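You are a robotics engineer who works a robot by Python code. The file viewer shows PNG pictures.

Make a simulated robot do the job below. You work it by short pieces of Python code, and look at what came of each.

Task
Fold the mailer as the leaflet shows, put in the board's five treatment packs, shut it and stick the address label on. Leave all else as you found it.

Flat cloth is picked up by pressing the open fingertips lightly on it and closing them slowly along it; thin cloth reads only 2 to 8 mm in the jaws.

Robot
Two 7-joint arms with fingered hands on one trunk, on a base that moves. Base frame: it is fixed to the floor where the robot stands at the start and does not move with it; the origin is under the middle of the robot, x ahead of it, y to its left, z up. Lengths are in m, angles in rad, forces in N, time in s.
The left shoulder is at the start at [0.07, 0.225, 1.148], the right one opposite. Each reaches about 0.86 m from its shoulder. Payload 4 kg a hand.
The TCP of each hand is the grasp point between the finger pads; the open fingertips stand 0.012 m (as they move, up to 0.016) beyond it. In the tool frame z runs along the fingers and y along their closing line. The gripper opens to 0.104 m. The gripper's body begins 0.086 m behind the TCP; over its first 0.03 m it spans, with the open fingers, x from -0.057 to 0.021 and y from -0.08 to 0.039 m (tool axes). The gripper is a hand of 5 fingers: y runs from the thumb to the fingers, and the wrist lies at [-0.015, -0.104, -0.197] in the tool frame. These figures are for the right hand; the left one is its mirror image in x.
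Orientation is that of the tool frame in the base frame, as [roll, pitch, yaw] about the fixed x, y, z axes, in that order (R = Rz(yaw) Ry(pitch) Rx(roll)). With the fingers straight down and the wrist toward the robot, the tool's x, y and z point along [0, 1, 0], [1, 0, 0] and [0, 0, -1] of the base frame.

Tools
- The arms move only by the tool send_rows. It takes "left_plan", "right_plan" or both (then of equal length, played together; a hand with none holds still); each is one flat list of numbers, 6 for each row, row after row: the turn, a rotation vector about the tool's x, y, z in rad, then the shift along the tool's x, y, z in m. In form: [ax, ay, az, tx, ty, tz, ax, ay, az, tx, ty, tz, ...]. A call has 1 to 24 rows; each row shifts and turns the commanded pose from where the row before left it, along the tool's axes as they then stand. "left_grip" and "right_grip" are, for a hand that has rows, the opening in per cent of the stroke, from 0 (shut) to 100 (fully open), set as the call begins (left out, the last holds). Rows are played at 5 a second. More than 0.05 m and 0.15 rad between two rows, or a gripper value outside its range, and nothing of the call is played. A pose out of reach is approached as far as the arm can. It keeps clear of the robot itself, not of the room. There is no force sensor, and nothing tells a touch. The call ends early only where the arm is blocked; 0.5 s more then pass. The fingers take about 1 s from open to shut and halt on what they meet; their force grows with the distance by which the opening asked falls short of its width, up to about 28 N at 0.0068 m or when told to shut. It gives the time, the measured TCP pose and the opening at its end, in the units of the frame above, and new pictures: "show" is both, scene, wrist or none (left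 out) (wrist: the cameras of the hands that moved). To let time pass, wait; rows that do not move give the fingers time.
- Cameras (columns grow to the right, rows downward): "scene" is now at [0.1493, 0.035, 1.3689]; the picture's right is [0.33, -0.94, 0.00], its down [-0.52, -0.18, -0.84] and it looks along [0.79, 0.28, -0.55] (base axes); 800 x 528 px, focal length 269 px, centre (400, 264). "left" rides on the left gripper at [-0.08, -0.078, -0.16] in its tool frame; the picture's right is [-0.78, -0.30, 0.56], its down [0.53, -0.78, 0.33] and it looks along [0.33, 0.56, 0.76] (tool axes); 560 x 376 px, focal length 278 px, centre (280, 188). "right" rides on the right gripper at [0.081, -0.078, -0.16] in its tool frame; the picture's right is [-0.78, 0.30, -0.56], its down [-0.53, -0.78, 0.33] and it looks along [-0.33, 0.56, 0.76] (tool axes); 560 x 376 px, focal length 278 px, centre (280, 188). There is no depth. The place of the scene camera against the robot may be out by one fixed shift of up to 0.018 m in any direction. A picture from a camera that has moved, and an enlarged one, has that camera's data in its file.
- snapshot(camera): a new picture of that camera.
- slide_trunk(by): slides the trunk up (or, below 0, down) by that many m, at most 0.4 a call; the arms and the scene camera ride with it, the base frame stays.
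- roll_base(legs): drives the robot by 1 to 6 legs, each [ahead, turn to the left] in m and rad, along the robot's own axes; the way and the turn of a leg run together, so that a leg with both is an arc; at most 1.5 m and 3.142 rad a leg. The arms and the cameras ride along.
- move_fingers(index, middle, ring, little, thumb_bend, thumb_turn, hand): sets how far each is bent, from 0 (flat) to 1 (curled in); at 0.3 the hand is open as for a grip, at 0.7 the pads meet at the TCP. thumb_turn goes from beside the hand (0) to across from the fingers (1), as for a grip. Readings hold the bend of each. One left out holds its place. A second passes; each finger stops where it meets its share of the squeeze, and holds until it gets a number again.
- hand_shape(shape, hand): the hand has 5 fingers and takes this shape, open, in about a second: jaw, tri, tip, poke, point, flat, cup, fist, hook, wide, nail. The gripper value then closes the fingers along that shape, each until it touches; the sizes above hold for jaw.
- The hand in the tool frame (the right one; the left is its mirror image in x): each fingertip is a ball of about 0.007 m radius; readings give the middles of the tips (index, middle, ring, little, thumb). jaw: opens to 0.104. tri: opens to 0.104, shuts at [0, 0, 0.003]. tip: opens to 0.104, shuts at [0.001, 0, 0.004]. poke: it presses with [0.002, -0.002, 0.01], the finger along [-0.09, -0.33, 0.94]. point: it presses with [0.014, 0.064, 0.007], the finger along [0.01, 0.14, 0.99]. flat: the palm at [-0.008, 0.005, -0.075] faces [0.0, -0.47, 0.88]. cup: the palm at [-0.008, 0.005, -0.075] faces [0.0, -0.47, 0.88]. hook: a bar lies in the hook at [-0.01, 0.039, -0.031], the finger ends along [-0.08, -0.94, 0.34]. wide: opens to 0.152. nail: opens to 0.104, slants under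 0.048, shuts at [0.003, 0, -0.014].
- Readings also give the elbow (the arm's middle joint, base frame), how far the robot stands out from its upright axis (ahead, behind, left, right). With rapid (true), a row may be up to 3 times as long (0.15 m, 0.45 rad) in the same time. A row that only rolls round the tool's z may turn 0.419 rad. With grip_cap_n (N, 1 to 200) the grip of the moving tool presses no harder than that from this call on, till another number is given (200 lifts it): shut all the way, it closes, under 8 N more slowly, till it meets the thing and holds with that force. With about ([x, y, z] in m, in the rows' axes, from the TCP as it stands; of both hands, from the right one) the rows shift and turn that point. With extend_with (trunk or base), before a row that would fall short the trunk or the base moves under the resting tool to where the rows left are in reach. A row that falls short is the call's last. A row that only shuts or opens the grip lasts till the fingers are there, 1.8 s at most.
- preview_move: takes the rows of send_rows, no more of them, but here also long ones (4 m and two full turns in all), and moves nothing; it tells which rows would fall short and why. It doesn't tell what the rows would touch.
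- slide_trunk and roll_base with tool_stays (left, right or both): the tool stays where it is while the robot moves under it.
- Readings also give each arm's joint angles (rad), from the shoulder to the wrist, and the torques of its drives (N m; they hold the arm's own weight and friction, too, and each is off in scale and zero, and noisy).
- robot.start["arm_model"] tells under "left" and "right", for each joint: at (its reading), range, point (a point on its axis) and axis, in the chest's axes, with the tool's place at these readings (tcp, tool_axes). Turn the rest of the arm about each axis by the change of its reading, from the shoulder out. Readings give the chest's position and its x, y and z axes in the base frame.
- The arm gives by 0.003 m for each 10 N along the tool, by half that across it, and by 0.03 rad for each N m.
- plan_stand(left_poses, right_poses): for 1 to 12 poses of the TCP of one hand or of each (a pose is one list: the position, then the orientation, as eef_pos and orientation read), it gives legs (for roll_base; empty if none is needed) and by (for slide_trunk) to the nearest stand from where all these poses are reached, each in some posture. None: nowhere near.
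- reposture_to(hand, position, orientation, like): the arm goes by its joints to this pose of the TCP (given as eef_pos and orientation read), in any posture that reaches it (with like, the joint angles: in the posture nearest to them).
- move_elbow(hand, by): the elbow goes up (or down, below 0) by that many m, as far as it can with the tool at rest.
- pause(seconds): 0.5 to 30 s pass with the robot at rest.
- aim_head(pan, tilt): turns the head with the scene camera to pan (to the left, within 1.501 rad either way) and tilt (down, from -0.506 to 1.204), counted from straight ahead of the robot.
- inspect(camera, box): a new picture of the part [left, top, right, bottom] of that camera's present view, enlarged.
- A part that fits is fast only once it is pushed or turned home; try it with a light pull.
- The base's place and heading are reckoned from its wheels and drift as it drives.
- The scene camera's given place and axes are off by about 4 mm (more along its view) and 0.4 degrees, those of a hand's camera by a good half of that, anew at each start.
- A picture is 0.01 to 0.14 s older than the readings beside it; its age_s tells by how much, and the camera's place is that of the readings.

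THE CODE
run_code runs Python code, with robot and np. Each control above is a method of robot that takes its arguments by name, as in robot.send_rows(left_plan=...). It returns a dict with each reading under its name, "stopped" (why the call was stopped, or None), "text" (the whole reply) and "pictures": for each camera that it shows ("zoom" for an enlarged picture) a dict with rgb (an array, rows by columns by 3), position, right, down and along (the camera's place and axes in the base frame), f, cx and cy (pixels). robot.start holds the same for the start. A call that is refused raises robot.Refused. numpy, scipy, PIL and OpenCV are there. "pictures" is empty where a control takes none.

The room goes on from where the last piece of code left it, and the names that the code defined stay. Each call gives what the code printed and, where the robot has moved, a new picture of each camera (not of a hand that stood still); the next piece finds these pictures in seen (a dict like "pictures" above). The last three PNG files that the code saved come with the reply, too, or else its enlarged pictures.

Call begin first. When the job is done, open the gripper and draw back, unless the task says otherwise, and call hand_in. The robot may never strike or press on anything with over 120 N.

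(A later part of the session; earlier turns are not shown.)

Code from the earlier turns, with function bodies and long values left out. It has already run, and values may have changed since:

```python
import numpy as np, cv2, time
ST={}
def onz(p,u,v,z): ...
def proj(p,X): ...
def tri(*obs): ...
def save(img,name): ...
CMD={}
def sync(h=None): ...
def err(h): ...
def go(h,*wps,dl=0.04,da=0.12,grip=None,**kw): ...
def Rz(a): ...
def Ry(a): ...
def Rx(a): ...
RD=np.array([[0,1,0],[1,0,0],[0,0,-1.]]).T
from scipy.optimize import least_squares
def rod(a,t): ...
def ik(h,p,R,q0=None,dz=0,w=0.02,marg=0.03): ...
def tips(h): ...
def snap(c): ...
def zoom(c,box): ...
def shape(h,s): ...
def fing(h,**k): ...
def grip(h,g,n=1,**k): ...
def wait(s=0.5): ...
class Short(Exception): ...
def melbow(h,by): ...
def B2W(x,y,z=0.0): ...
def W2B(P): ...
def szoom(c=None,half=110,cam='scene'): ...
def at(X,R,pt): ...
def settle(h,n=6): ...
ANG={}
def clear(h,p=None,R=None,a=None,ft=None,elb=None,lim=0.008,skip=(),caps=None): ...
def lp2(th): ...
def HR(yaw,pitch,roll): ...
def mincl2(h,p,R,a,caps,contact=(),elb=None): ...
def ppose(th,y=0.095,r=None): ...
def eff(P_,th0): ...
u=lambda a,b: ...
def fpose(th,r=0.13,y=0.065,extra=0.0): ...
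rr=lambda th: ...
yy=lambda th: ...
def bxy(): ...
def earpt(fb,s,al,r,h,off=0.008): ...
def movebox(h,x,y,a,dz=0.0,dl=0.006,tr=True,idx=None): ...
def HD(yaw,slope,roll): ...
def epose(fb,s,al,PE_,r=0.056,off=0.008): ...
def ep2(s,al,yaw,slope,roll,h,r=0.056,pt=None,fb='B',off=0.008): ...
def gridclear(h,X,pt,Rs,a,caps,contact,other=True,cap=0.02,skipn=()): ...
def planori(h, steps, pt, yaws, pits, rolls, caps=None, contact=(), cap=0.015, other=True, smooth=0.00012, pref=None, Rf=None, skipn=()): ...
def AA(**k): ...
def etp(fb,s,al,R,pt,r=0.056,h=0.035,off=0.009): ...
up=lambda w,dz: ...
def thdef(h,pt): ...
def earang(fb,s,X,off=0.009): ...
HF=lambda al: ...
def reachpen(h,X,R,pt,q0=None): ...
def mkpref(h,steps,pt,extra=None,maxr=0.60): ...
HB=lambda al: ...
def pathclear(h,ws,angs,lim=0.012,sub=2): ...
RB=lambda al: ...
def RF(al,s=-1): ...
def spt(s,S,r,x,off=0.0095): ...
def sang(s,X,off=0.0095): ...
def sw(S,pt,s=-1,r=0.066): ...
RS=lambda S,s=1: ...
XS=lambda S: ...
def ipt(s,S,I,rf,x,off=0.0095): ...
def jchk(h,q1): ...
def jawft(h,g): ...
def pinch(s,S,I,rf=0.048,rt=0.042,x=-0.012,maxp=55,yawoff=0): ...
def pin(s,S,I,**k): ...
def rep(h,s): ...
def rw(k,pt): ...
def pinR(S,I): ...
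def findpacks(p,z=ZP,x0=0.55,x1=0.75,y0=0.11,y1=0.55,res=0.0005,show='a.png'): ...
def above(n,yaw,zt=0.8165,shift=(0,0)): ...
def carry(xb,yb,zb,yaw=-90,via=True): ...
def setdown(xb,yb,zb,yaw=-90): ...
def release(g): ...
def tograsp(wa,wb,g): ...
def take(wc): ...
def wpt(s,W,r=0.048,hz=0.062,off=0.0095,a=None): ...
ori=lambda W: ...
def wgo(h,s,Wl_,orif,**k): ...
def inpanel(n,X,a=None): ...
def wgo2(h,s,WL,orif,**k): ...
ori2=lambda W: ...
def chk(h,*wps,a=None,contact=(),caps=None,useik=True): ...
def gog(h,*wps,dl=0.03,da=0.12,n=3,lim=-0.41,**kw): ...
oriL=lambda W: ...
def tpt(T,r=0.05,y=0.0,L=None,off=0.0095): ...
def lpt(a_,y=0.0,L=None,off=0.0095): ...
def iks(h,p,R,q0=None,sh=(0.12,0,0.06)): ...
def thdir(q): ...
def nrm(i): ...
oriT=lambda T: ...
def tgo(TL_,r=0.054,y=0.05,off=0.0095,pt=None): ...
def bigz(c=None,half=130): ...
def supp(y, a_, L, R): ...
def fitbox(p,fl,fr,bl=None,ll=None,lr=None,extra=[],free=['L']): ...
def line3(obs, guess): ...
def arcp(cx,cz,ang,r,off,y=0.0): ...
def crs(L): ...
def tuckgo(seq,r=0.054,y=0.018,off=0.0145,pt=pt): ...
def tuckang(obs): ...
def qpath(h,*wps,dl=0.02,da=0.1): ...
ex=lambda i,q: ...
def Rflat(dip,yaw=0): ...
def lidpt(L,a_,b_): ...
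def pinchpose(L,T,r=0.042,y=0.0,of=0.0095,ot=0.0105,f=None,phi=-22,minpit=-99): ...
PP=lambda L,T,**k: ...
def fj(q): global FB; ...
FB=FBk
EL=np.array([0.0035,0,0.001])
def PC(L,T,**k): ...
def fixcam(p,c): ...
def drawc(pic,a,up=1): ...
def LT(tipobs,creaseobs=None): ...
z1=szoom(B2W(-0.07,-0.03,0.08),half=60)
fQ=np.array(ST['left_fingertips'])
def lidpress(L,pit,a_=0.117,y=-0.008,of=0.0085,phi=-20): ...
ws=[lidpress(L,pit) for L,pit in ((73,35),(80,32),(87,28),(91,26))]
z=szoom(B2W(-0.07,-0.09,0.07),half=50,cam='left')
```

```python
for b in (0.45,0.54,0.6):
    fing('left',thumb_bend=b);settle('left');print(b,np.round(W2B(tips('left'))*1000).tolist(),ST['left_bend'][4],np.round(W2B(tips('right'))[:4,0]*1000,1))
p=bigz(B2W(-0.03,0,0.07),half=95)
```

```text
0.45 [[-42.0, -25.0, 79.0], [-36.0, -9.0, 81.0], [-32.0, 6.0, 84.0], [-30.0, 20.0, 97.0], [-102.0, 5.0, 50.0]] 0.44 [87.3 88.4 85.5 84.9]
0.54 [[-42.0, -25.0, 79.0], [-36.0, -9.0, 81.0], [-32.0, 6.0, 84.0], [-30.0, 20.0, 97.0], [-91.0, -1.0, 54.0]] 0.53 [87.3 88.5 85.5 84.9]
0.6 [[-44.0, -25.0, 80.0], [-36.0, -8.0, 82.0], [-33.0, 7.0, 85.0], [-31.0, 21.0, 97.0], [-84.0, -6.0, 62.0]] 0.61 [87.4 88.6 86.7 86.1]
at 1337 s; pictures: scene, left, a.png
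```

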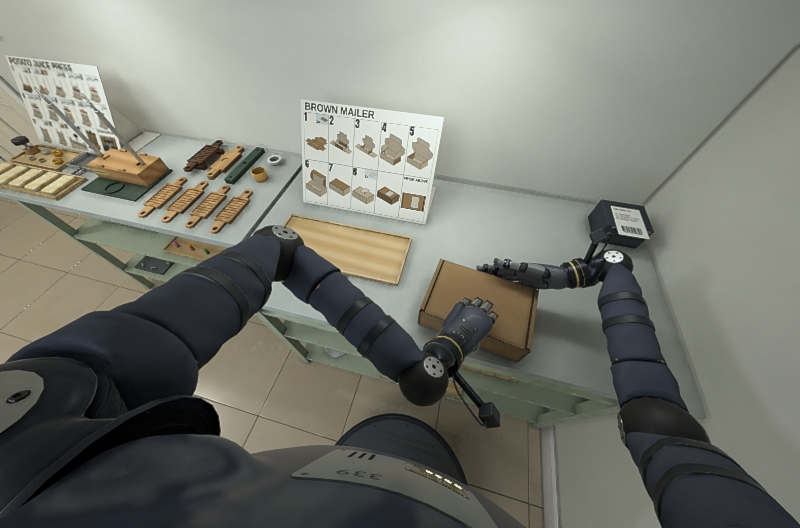

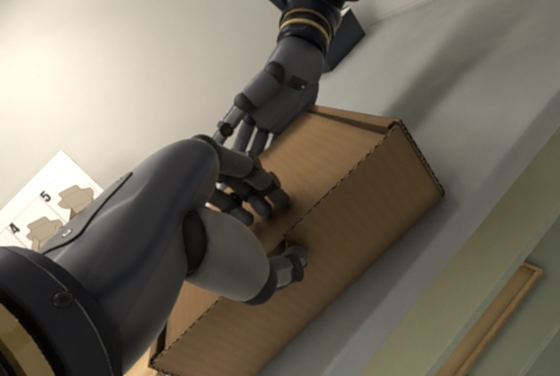

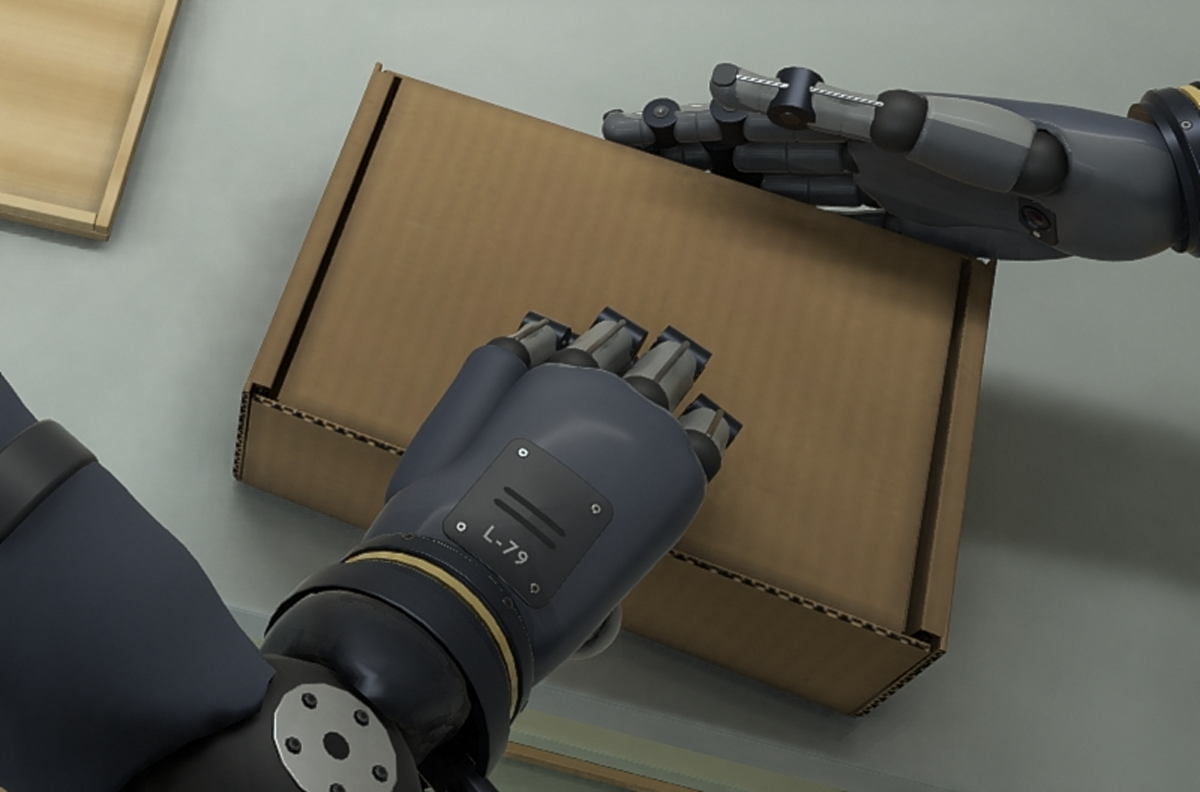

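```python
wait(10)
fing('left',thumb_bend=0.2)
pl,Rl=CMD['left']
go('left',(pl+[0,0,0.012],Rl),dl=0.003,quiet=True);go('left',(pl+[-0.005,0.0,0.04],Rl),dl=0.01)
wait(2)
p=bigz(B2W(-0.03,0,0.07),half=95);z=szoom(B2W(-0.07,-0.09,0.07),half=60,cam='left');save(z['rgb'],'b.png')
```

```text
left at [ 0.4568 -0.0753  0.9143] err mm [-3.3  0.1 -0.5] rot [ 0.002 -0.002  0.003] w 0.0838 elb [0.44 0.3  1.08]
at 1353 s; pictures: scene, left, a.png, b.png
```

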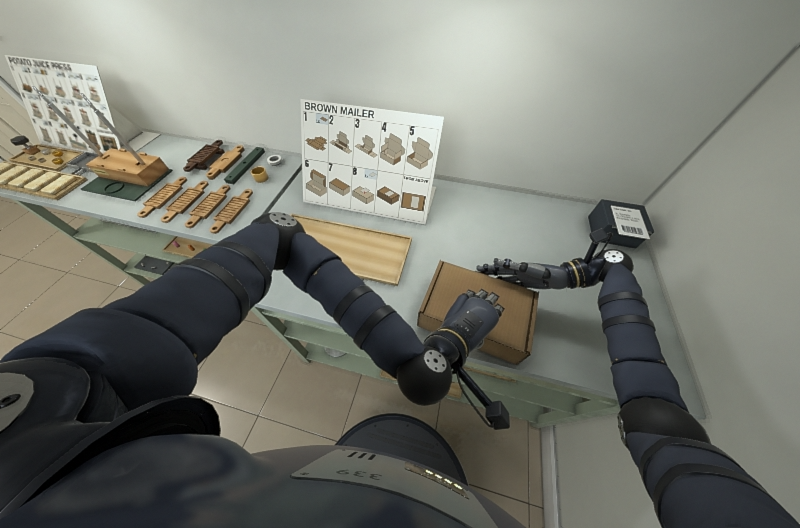

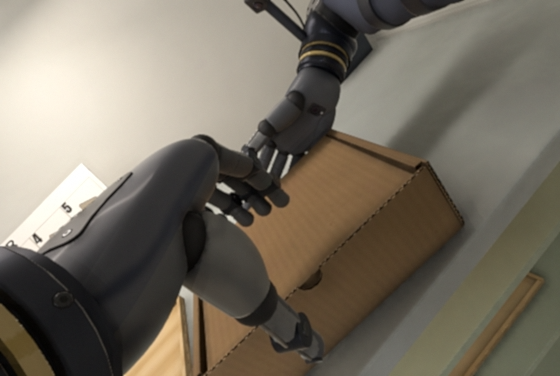

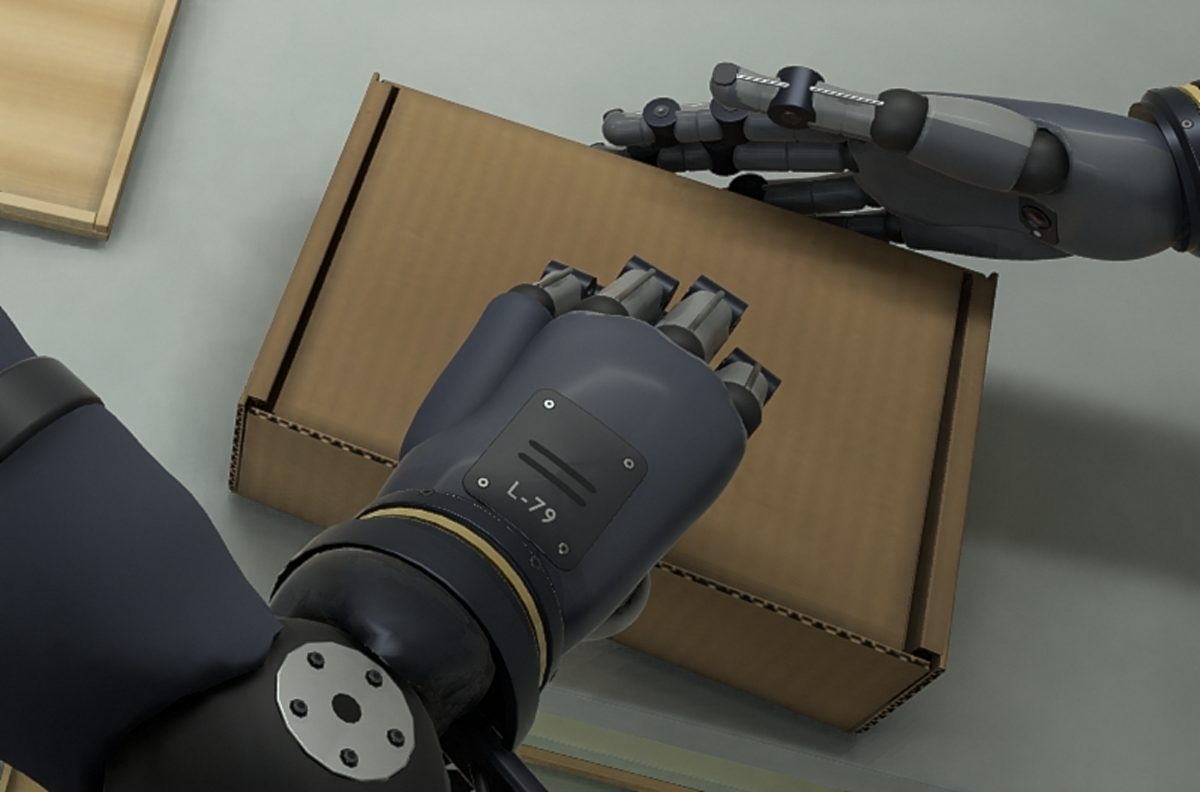

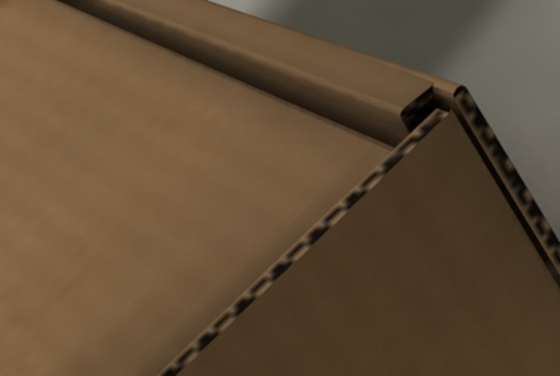

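```python
ANG.update(L=95,T=88,F=90)
pl,Rl=CMD['left']
w=[(pl+[0.0,0.03,0.05],Rl),(np.array([0.47,0.17,0.98]),HR(-20,15,0))]
c=chk('left',*w)
if c>0.004: go('left',*w,dl=0.03)
pr,Rr=CMD['right'];ex_=FB[1][:,0]
w=[(pr+ex_*0.012+[0,0,0.01],Rr),(pr+ex_*0.015+[0,-0.03,0.07],Rr),(pr+np.array([0.01,-0.10,0.10]),Rr)]
c=chk('right',*w[1:]) if False else None
print(np.round(qpath('right',*w)[::2],2))
gog('right',*w,dl=0.02)
p=bigz(B2W(0,0,0.06),half=90)
zd=szoom(np.array([0.9,-0.46,0.86]),half=50);save(zd['rgb'],'b.png')
```

```text
chk left min clear 47.2 mm th2/F step 0 / 24 ik 0.022 elb y 0.30 z 1.09 q [ 1.14  1.22 -1.47  2.48  0.55 -0.89  1.03]
REFUSED: elbow/ik
[[ 0.62  0.38 -0.27  1.02  1.65 -1.83  0.09 -0.32  0.  ]
 [ 0.63  0.42 -0.25  1.08  1.68 -1.87  0.16 -0.33  0.  ]
 [ 0.66  0.45 -0.22  1.12  1.72 -1.91  0.22 -0.34  0.  ]
 [ 0.67  0.5  -0.2   1.1   1.75 -1.97  0.21 -0.36  0.  ]
 [ 0.72  0.6  -0.27  1.06  1.86 -1.98  0.19 -0.38  0.  ]]
right at [ 0.5512 -0.2254  0.9976] err mm [-0.7  0.4  0.4] elb [ 0.33 -0.41  1.05] [0.766, 0.71, -0.508, 1.066, 2.047, -1.861, 0.14]
at 1356 s; pictures: scene, right, a.png, b.png
```

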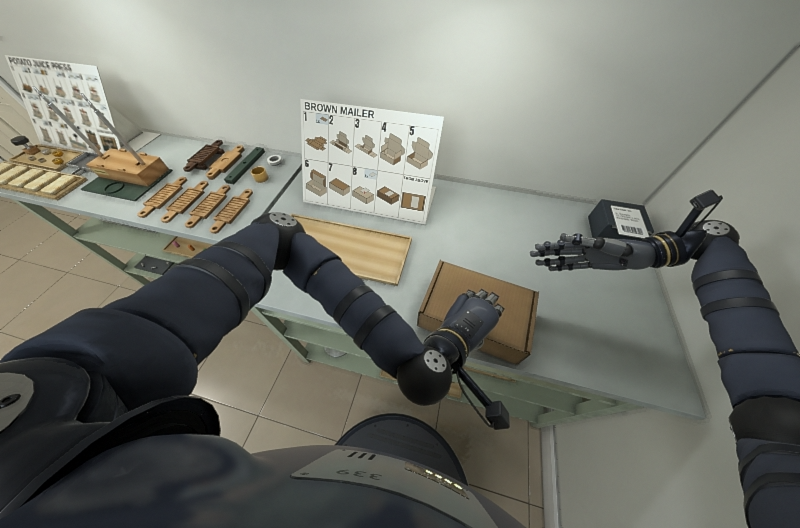

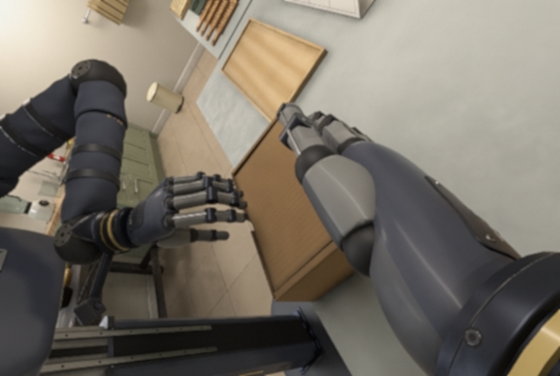

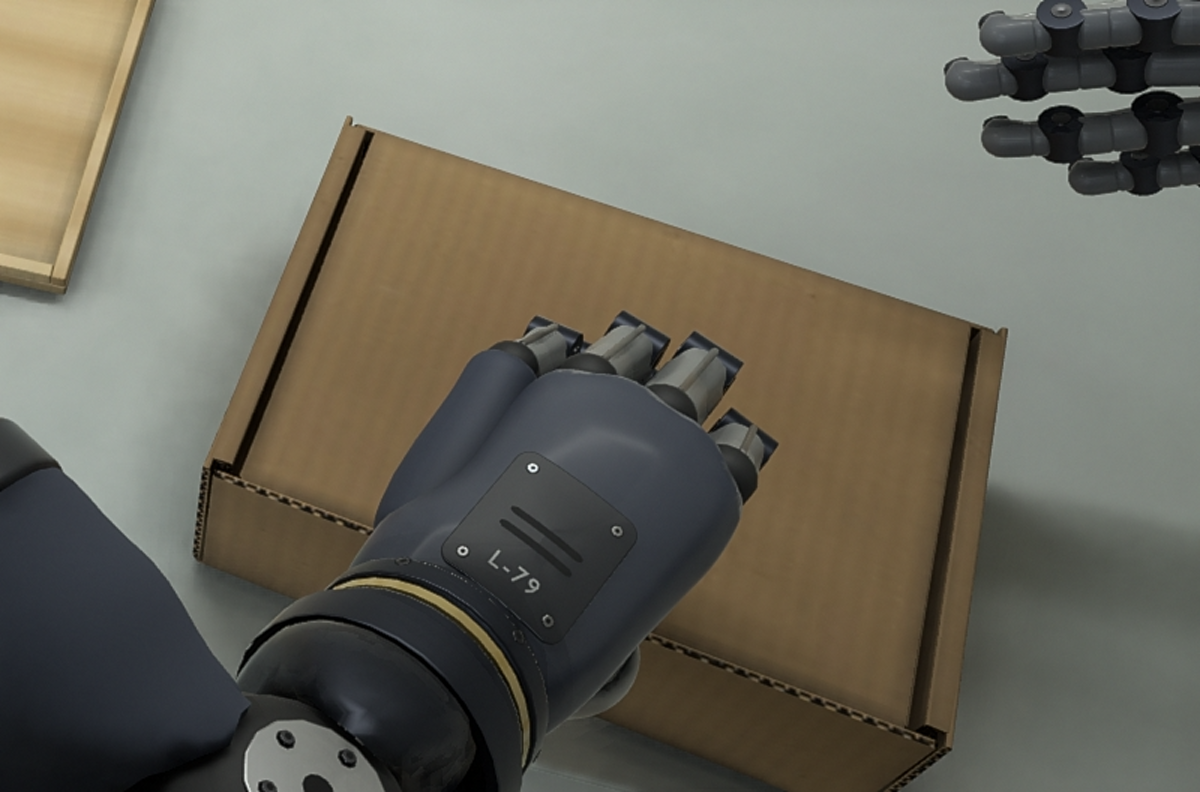

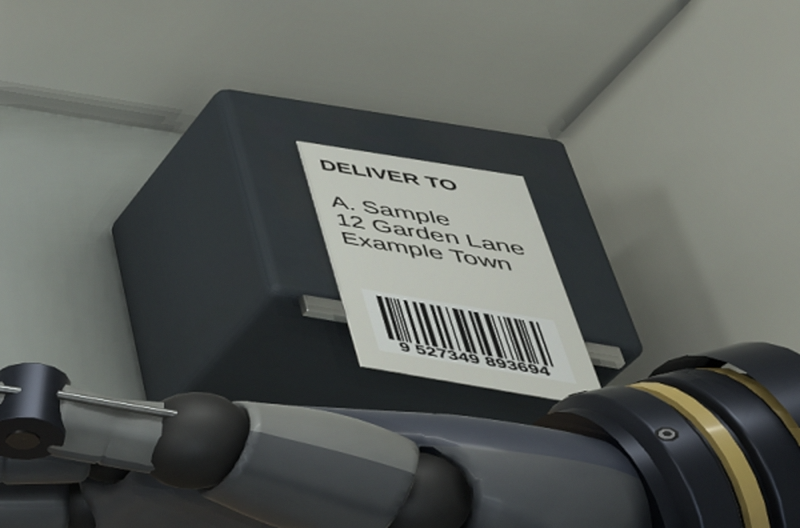

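```python
pl,Rl=CMD['left']
w=[(pl+[0.0,0.03,0.05],Rl),(np.array([0.53,0.15,0.98]),HR(-45,10,0))]
c=chk('left',*w)
if c>0.004: go('left',*w,dl=0.03)
shape('right','jaw');grip('right',30,n=2,quiet=True)
def WR_(yaw,pit,roll): return Rz(yaw)@Ry(-pit)@Rx(roll)@RD
w=[(np.array([0.62,-0.24,0.97]),WR_(0,10,40)),(np.array([0.74,-0.29,0.93]),WR_(-25,15,25))]
print(np.round(qpath('right',*w)[::3],2));c=chk('right',*w)
if c>0.01: gog('right',*w,dl=0.03)
v1=snap('right');save(cv2.resize(v1['rgb'],None,fx=2,fy=2,interpolation=cv2.INTER_CUBIC),'b.png')
zd=szoom(np.array([0.9,-0.46,0.86]),half=50);save(zd['rgb'],'a.png')
```

```text
chk left min clear 47.2 mm th2/F step 0 / 23 ik 0.000 elb y 0.30 z 1.09 q [ 1.94  1.   -2.26  2.21  1.05 -0.39  0.6 ]
left at [0.5274 0.1509 0.9803] err mm [-2.6  0.9  0.3] rot [ 0.001 -0.001  0.003] w 0.0838 elb [0.33 0.52 1.28]
[[ 0.73  0.74 -0.48  1.13  2.01 -1.78  0.13 -0.41  0.  ]
 [ 0.61  0.84 -0.4   1.35  1.93 -1.52  0.14 -0.44  0.  ]
 [ 0.46  0.92 -0.31  1.56  1.81 -1.23  0.18 -0.46  0.  ]
 [ 0.29  0.97 -0.24  1.75  1.6  -0.93  0.28 -0.47  0.  ]
 [ 0.23  0.94 -0.23  1.84  1.22 -0.76  0.51 -0.46  0.  ]
 [ 0.33  0.8  -0.27  1.77  0.79 -0.84  0.74 -0.43  0.  ]
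 [ 0.44  0.64 -0.31  1.63  0.4  -0.92  0.89 -0.39  0.  ]]
chk right min clear 71.8 mm lit3/Sr step 0 / 24 ik 0.000 elb y -0.46 z 0.99 q [ 0.43  0.61 -0.27  1.63  0.39 -0.93  0.85]
REFUSED: elbow/ik
at 1361 s; pictures: scene, right, left, b.png, a.png
```

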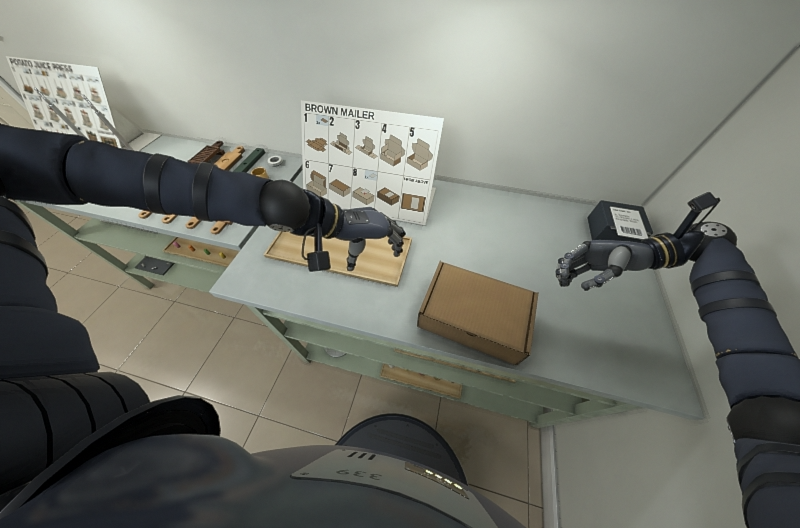

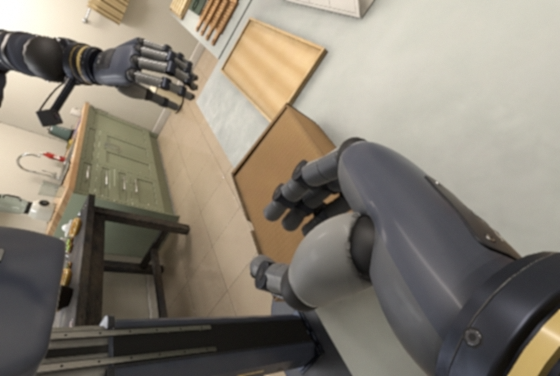

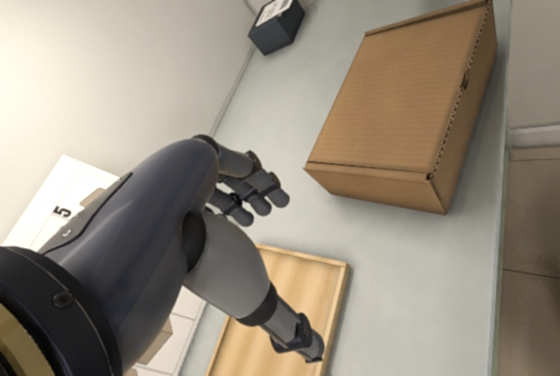

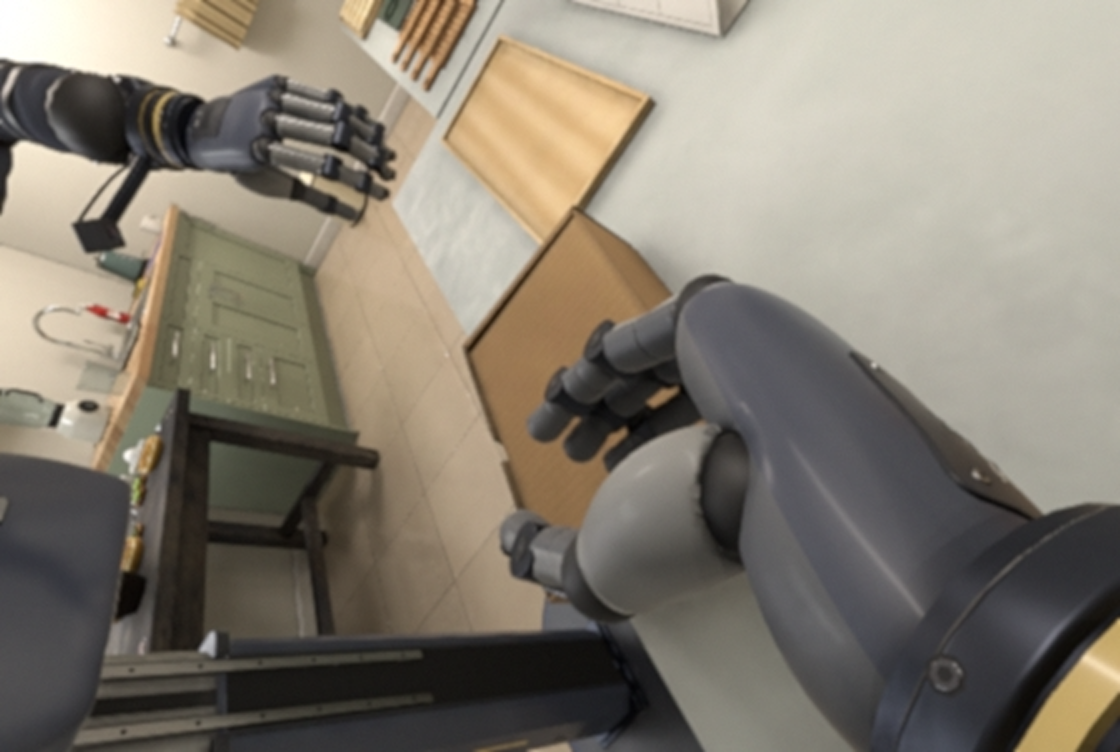

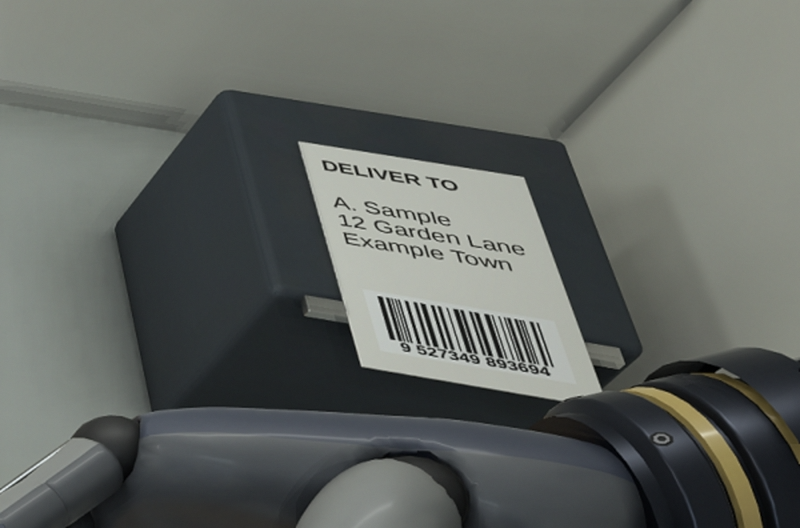

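```python
melbow('left',-0.2);melbow('right',-0.06);sync()
print(np.round(qpath('right',*w)[::3],2));c=chk('right',*w)
if c>0.01: gog('right',*w,dl=0.03)
v1=snap('right');save(cv2.resize(v1['rgb'],None,fx=2,fy=2,interpolation=cv2.INTER_CUBIC),'b.png')
```

```text
left elbow [0.2818 0.5146 1.0825] [0.691, 0.965, -0.791, 2.224, 1.115, -1.025, 0.112] {}
right elbow [ 0.3376 -0.3784  1.0246] [0.703, 0.578, -0.223, 1.061, 1.82, -1.998, 0.194] {'right hand out of reach, approached as far as the arm can': 'row 1'}
[[ 0.67  0.6  -0.2   1.13  1.8  -1.92  0.19 -0.38  0.  ]
 [ 0.55  0.66 -0.11  1.35  1.7  -1.7   0.19 -0.4   0.  ]
 [ 0.4   0.69 -0.02  1.56  1.56 -1.47  0.21 -0.41  0.  ]
 [ 0.26  0.67  0.06  1.75  1.37 -1.25  0.25 -0.41  0.  ]
 [ 0.2   0.62  0.07  1.85  1.08 -1.08  0.34 -0.39  0.  ]
 [ 0.29  0.54 -0.    1.77  0.72 -1.04  0.5  -0.37  0.  ]
 [ 0.4   0.42 -0.06  1.64  0.34 -1.01  0.63 -0.34  0.  ]]
chk right min clear 71.1 mm lit3/Sr step 0 / 24 ik 0.000 elb y -0.41 z 0.95 q [ 0.4   0.4  -0.04  1.64  0.34 -1.02  0.61]
right elbow [ 0.3274 -0.3337  0.9817] [0.579, 0.401, 0.215, 1.326, 1.381, -2.002, 0.19] {}
right at [ 0.7409 -0.291   0.9314] err mm [ 0.9 -1.   1.4] elb [ 0.29 -0.29  0.94] [0.405, 0.265, 0.101, 1.634, 0.3, -1.066, 0.429]
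at 1371 s; pictures: scene, right, b.png
```

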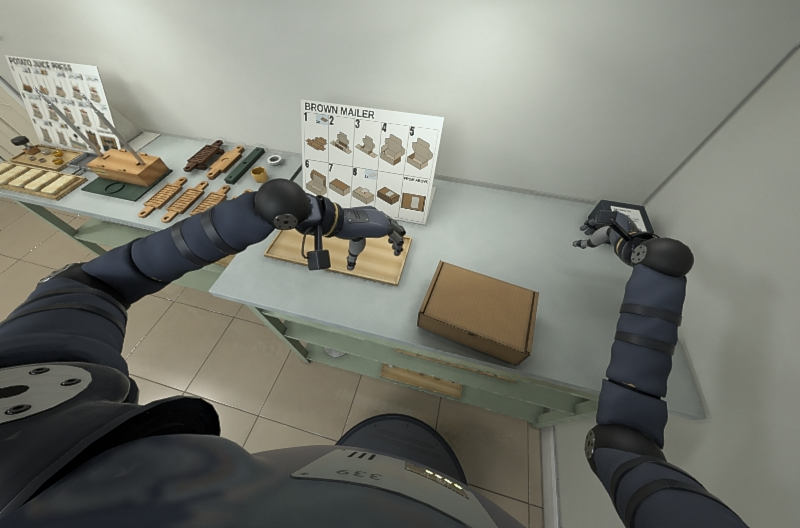

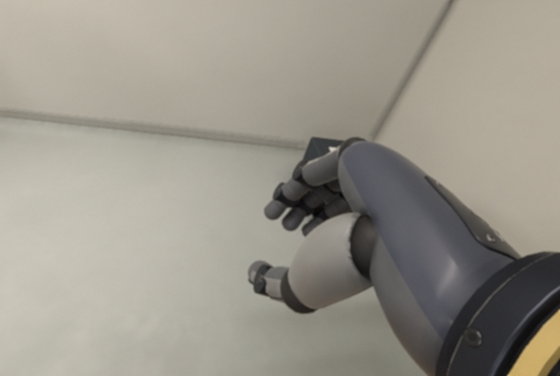

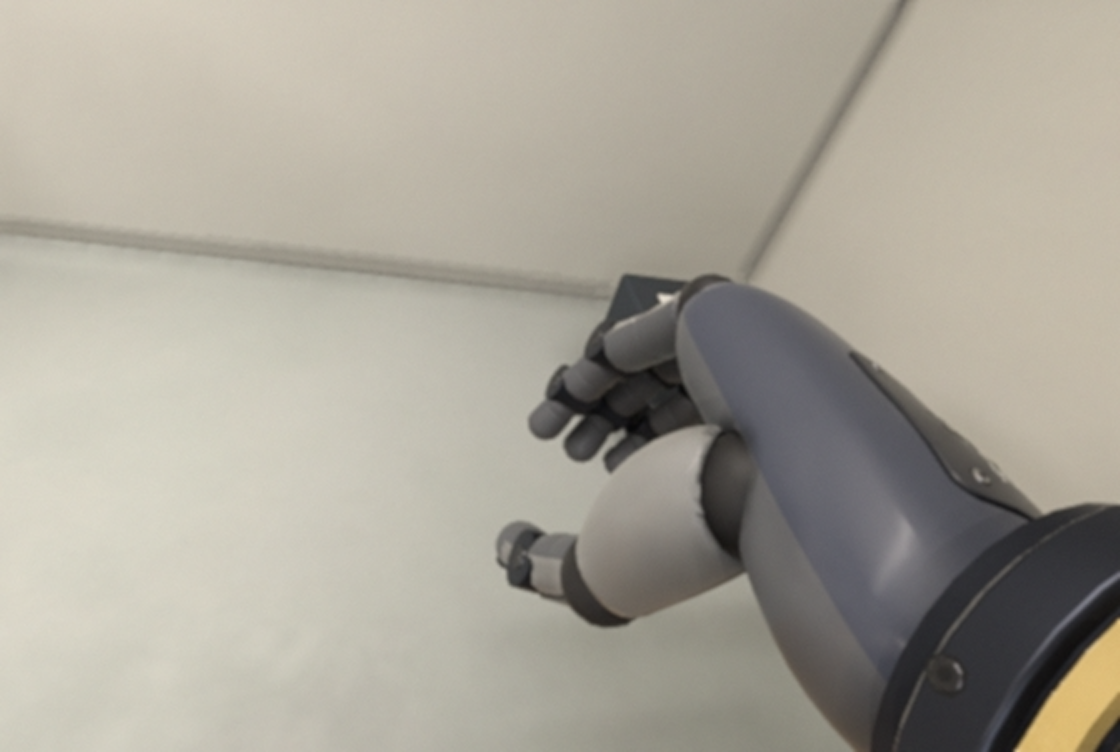

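```python
def campred(h,p_,R_):
    s=1 if h=='right' else -1
    return dict(position=p_+R_@np.array([s*0.081,-0.078,-0.16]),right=R_@np.array([-0.78,s*0.30,-s*0.56]),down=R_@np.array([-s*0.53,-0.78,0.33]),along=R_@np.array([-s*0.33,0.56,0.76]),f=278,cx=280,cy=188)
Xl=np.array([0.89,-0.455,0.87])
for p_,o_ in [((0.74,-0.30,0.89),(-35,-5,15)),((0.73,-0.31,0.88),(-45,0,10)),((0.74,-0.33,0.88),(-60,10,20)),((0.72,-0.36,0.87),(-50,5,30)),((0.70,-0.36,0.87),(-70,0,50)),((0.72,-0.38,0.87),(-80,0,60)),((0.70,-0.40,0.87),(-100,0,70))]:
    p_=np.array(p_);R_=WR_(*o_);cm=campred('right',p_,R_);q,e1,e2,pts=ik('right',p_,R_)
    print(p_,o_,np.round(proj(cm,Xl)),np.round(cm['position'],2),np.round(q,2),round(e1,3),np.round(pts[3],2),clear('right',p_,R_,lim=0.02,elb=pts[3]))
```

```text
[ 0.74 -0.3   0.89] (-35, -5, 15) [365.  89.] [ 0.71 -0.23  1.07] [ 0.6   0.23  0.03  1.39  0.1  -1.4   0.62] 0.0 [ 0.34 -0.28  0.97] {}
[ 0.73 -0.31  0.88] (-45, 0, 10) [322.  71.] [ 0.71 -0.22  1.05] [ 0.55  0.18  0.    1.44 -0.16 -1.41  0.77] 0.0 [ 0.33 -0.26  0.96] {}
[ 0.74 -0.33  0.88] (-60, 10, 20) [261.  93.] [ 0.7  -0.23  1.04] [ 0.46  0.08  0.07  1.49 -0.44 -1.21  1.04] 0.0 [ 0.31 -0.23  0.94] {}
[ 0.72 -0.36  0.87] (-50, 5, 30) [266.  83.] [ 0.65 -0.29  1.04] [ 0.36  0.16  0.27  1.56  0.02 -1.07  0.75] 0.0 [ 0.28 -0.26  0.93] {}
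[ 0.7  -0.36  0.87] (-70, 0, 50) [203. 106.] [ 0.61 -0.31  1.03] [ 0.29 -0.14  0.52  1.69 -0.13 -0.84  0.94] 0.0 [ 0.25 -0.16  0.92] {}
[ 0.72 -0.38  0.87] (-80, 0, 60) [189. 152.] [ 0.61 -0.32  1.02] [ 0.41 -0.3   0.74  1.57 -0.2  -0.55  0.92] 0.0 [ 0.28 -0.11  0.94] {}
[ 0.7  -0.4   0.87] (-100, 0, 70) [148. 226.] [ 0.59 -0.3   1.  ] [ 0.21 -0.08  0.29  1.51 -1.09 -0.68  2.35] 0.0 [ 0.23 -0.18  0.91] {'fore/F': 20, 'fore/Sr': 17}
at 1371 s; pictures: none, as the robot has not moved
```

```python
def look(p_,o_,half=60):
    w_=(np.array(p_),WR_(*o_))
    if chk('right',w_)<0.01: raise Short()
    gog('right',w_,dl=0.03);wait(0.5)
    return szoom(Xl,half=half,cam='right')
v1=look((0.75,-0.31,0.875),(-52,3,10));save(v1['rgb'],'a.png')
v2=look((0.73,-0.40,0.865),(-55,5,42));save(v2['rgb'],'b.png')
```

```text
chk right min clear 61.2 mm th2/table step 6 / 7 ik 0.000 elb y -0.28 z 0.94 q [ 0.6   0.11  0.01  1.34 -0.33 -1.36  0.88]
right at [ 0.7514 -0.3112  0.8761] err mm [ 1.4 -1.2  1.1] elb [ 0.34 -0.27  0.98] [0.609, 0.222, -0.134, 1.342, -0.213, -1.391, 0.995]
chk right min clear 38.6 mm rng3/table step 7 / 8 ik 0.000 elb y -0.32 z 0.93 q [ 0.28  0.35  0.18  1.47  0.22 -0.82  0.99]
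right at [ 0.7308 -0.4007  0.8666] err mm [ 0.8 -0.7  1.6] elb [ 0.25 -0.32  0.94] [0.288, 0.353, 0.188, 1.47, 0.23, -0.82, 0.974]
at 1376 s; pictures: scene, right, a.png, b.png
```

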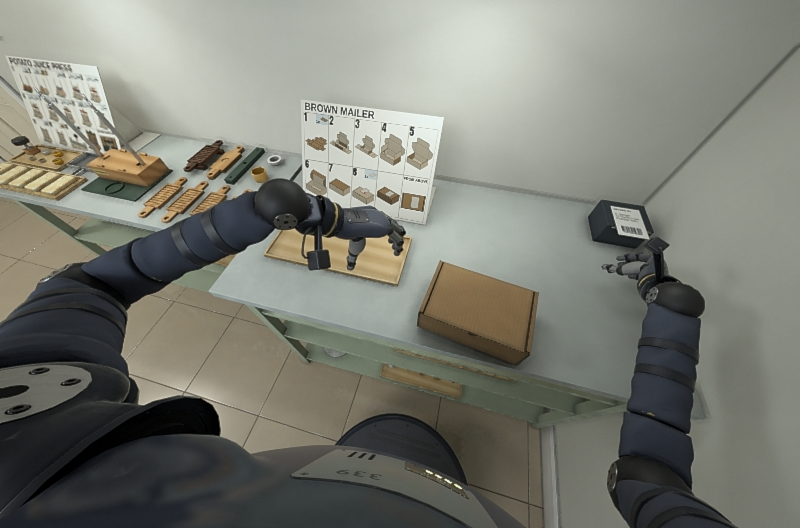

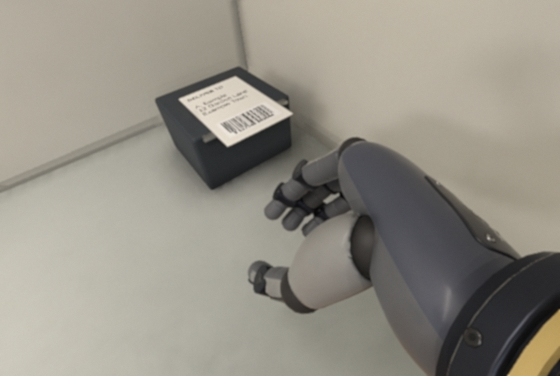

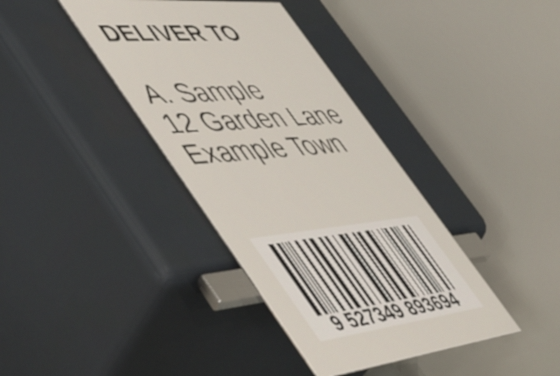

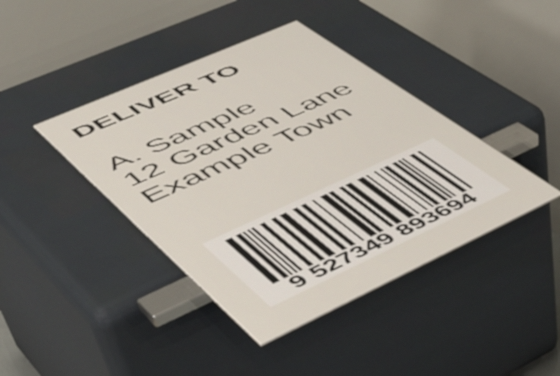

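```python
v2=zoom('right',[135,60,330,191]);save(cv2.resize(v2['rgb'],None,fx=2,fy=2,interpolation=cv2.INTER_CUBIC),'b.png')
zd=zoom('scene',[570,190,672,257]);save(zd['rgb'],'a.png')
```

```text
at 1376 s; pictures: b.png, a.png
```

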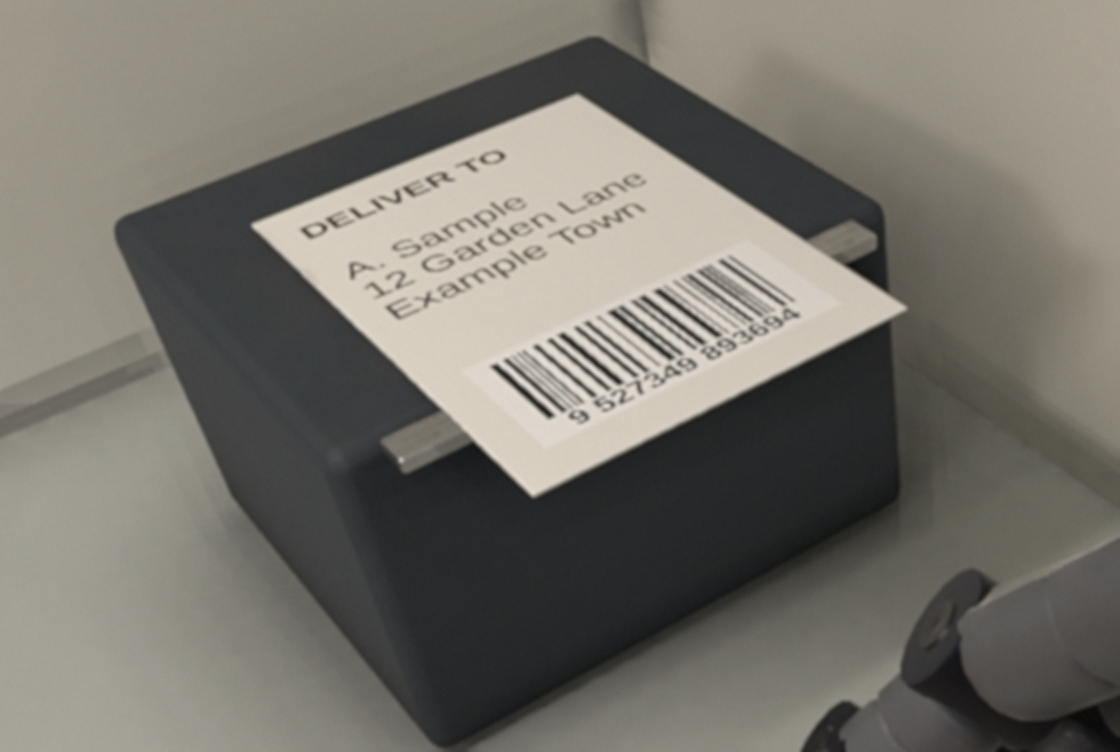

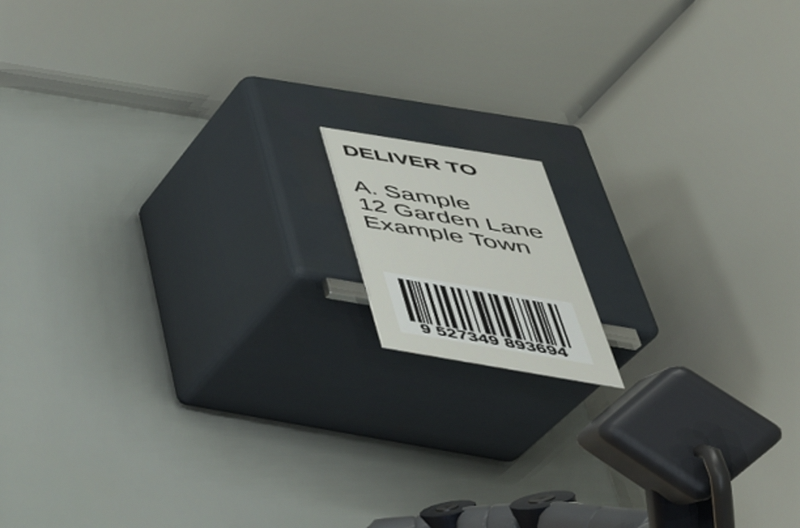

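```python
h2=lambda a,b:(v2,a/2,b/2)
P={}
for nm,o_ in {'TL':[h2(251,224),(zd,320,127)],'TR':[h2(578,94),(zd,541,161),(v1,281,3)],'BL':[h2(533,497),(zd,383,348)],'BR':[h2(908,308),(zd,624,389),(v1,521,330)],
   'barL':[h2(401,460),(zd,328,292),(v1,217,299)],'barR':[h2(878,236),(zd,641,342),(v1,488,246)],'bc0':[h2(492,366),(zd,399,278),(v1,268,244)],'bc1':[h2(546,419),(zd,408,317),(v1,320,316)],
   'footFL':[h2(440,748),(zd,181,403)],'footFR':[h2(897,500),(zd,510,461)]}.items():
    P[nm],e=tri(*o_);print(nm,P[nm],e)
print('size',np.linalg.norm(P['TL']-P['TR']),np.linalg.norm(P['BL']-P['BR']),np.linalg.norm(P['TL']-P['BL']),np.linalg.norm(P['TR']-P['BR']))
print('feet on table',onz(*h2(440,748),0.8018),onz(zd,181,403,0.8018),onz(*h2(897,500),0.8018),onz(zd,510,461,0.8018))
```

```text
TL [ 0.9231 -0.4122  0.889 ] [0.0013, 0.0013]
TR [ 0.9455 -0.4958  0.8759] [0.0031, 0.0048, 0.0021]
BL [ 0.8108 -0.4101  0.8928] [0.0028, 0.0028]
BR [ 0.8354 -0.4998  0.8726] [0.004, 0.0045, 0.0005]
barL [ 0.8584 -0.4094  0.8733] [0.0034, 0.005, 0.002]
barR [ 0.8625 -0.5134  0.8706] [0.0033, 0.0042, 0.0011]
bc0 [ 0.87   -0.4336  0.8745] [0.0034, 0.005, 0.0019]
bc1 [ 0.8483 -0.432   0.8759] [0.0032, 0.0042, 0.0013]
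footFL [ 0.8535 -0.3959  0.8132] [0.0039, 0.0039]
footFR [ 0.8484 -0.5037  0.8179] [0.0038, 0.0038]
size 0.0874645458348589 0.09512129365563843 0.11240183194364059 0.11017113407782339
feet on table [ 0.8702 -0.3987  0.8018] [ 0.8598 -0.4024  0.8018] [ 0.8692 -0.5155  0.8018] [ 0.8602 -0.5174  0.8018]
at 1376 s; pictures: none, as the robot has not moved
```

```python
for nm,o_ in {'TR':[h2(578,94),(v1,281,3)],'BR':[h2(908,308),(v1,521,330)],'barL':[h2(401,460),(v1,217,299)],'barR':[h2(878,236),(v1,488,246)],'bc0':[h2(492,366),(v1,268,244)],'bc1':[h2(546,419),(v1,320,316)],'D':[h2(300,226),(v1,98,25)]}.items():
    P[nm],e=tri(*o_);print(nm,P[nm],e)
def labc(q):
    R_=Rz(q[3])@Ry(q[4])@Rx(q[5]);return np.array([[1,1,0],[1,-1,0],[-1,1,0],[-1,-1,0]])*[q[6]/2,q[7]/2,0]@R_.T+q[:3]
def fl(q):
    C=labc(q);o=[]
    for i,(pic,a,b) in [(0,h2(251,224)),(1,h2(578,94)),(2,h2(533,497)),(3,h2(908,308)),(1,(v1,281,3)),(3,(v1,521,330))]:
        o+=list((proj(pic,C[i])-[a,b])/pic['f']*np.linalg.norm(C[i]-pic['position'])*1000)
    return o
rl=least_squares(fl,[0.89,-0.46,0.875,0,0,0,0.112,0.074],x_scale=[.001,.001,.001,1,1,1,.001,.001]);print(np.round(rl.x,4),np.round(fl(rl.x),1));print(labc(rl.x))
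print('scene on that plane',[onz(zd,a,b,rl.x[2]) for a,b in ((320,127),(541,161),(383,348),(624,389))])
```

```text
TR [ 0.9467 -0.4938  0.8772] [0.001, 0.001]
BR [ 0.8346 -0.4948  0.8764] [0.0009, 0.0009]
barL [ 0.8595 -0.4072  0.8751] [0.0007, 0.0007]
barR [ 0.8618 -0.5092  0.8738] [0.0002, 0.0002]
bc0 [ 0.8709 -0.431   0.8764] [0.0008, 0.0008]
bc1 [ 0.8487 -0.4295  0.8779] [0.0008, 0.0008]
D [ 0.9388 -0.425   0.877 ] [0.0012, 0.0012]
[ 0.8904 -0.4563  0.8774  0.3105 -0.3303  0.9599  0.1124  0.0759] [-0.1  0.2  0.2  1.2  0.1 -0.2 -0.1  1.1  0.6 -1.1  0.5 -0.8]
[[ 0.9464 -0.4181  0.8783]
 [ 0.9468 -0.4939  0.8771]
 [ 0.834  -0.4187  0.8777]
 [ 0.8344 -0.4945  0.8764]]
scene on that plane [array([ 0.9369, -0.4202,  0.8774]), array([ 0.9376, -0.4954,  0.8774]), array([ 0.824 , -0.4205,  0.8774]), array([ 0.8244, -0.4954,  0.8774])]
at 1376 s; pictures: none, as the robot has not moved
```

```python
RU0=np.array([[0,-1,0],[0,0,-1],[1,0,0.]]).T
def RU(yaw,tilt,roll=0): return Rz(yaw)@Ry(tilt)@Rx(roll)@RU0
pg=np.array([0.843,-0.45,0.877])
seeds=[[0.6,0.2,0.2,1.0,1.4,-0.3,1.5],[0.6,0.2,0.2,1.0,2.6,0.3,0.3],[0.6,0.2,0.2,1.0,0,-0.3,2.8],[0.6,0.2,0.2,1.0,-1.4,0.3,-1.5],[0.6,0.2,0.2,1.0,0,0.3,-2.8],[0.6,0.2,0.2,1.0,-2.6,-0.3,-0.3]]
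for yaw in (-10,-20):
    for s in seeds:
        q,e1,e2,pts=ik('right',pg,RU(yaw,0),s);print('pick',yaw,np.round(q,2),round(e1,3),np.round(pts[3],2),round(np.linalg.norm(pts[5]-pts[1]),3))
p=bigz(B2W(0,0,0.06),half=90)
```

```text
pick -10 [ 0.72  0.18  0.45  0.87  0.18 -0.71  2.7 ] 0.0 [ 0.37 -0.27  0.99] 0.598
pick -10 [ 1.1  -0.07  1.51  0.86  2.83  0.68 -1.19] 0.0 [ 0.44 -0.19  1.08] 0.598
pick -10 [ 0.7   0.25  0.29  0.87  0.25 -0.7   2.82] 0.0 [ 0.36 -0.29  0.99] 0.598
pick -10 [ 0.68  0.3   0.17  0.87 -2.83  0.68 -0.23] 0.0 [ 0.36 -0.3   0.99] 0.598
pick -10 [ 0.71  0.54 -0.4   0.87  0.53 -0.58 -2.97] 0.0 [ 0.35 -0.36  1.02] 0.598
pick -10 [ 0.68  0.33  0.1   0.87 -2.8   0.67 -0.18] 0.0 [ 0.35 -0.31  1.  ] 0.598
pick -20 [ 0.78  0.05  0.61  0.87 -0.19 -0.65  2.9 ] 0.0 [ 0.39 -0.23  1.  ] 0.598
pick -20 [ 0.87 -0.05  0.92  0.87  2.83  0.62 -0.47] 0.0 [ 0.4  -0.2   1.02] 0.598
pick -20 [ 0.76  0.09  0.53  0.87 -0.16 -0.66  2.97] 0.0 [ 0.38 -0.24  1.  ] 0.598
pick -20 [ 0.81  0.59 -0.72  0.87 -2.83  0.62  0.75] 0.0 [ 0.36 -0.37  1.04] 0.598
pick -20 [ 0.69  0.27  0.09  0.87  0.02 -0.68 -2.97] 0.0 [ 0.36 -0.29  0.99] 0.598
pick -20 [ 0.81  0.59 -0.73  0.87 -2.83  0.62  0.75] 0.0 [ 0.36 -0.37  1.04] 0.598
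at 1376 s; pictures: a.png
```

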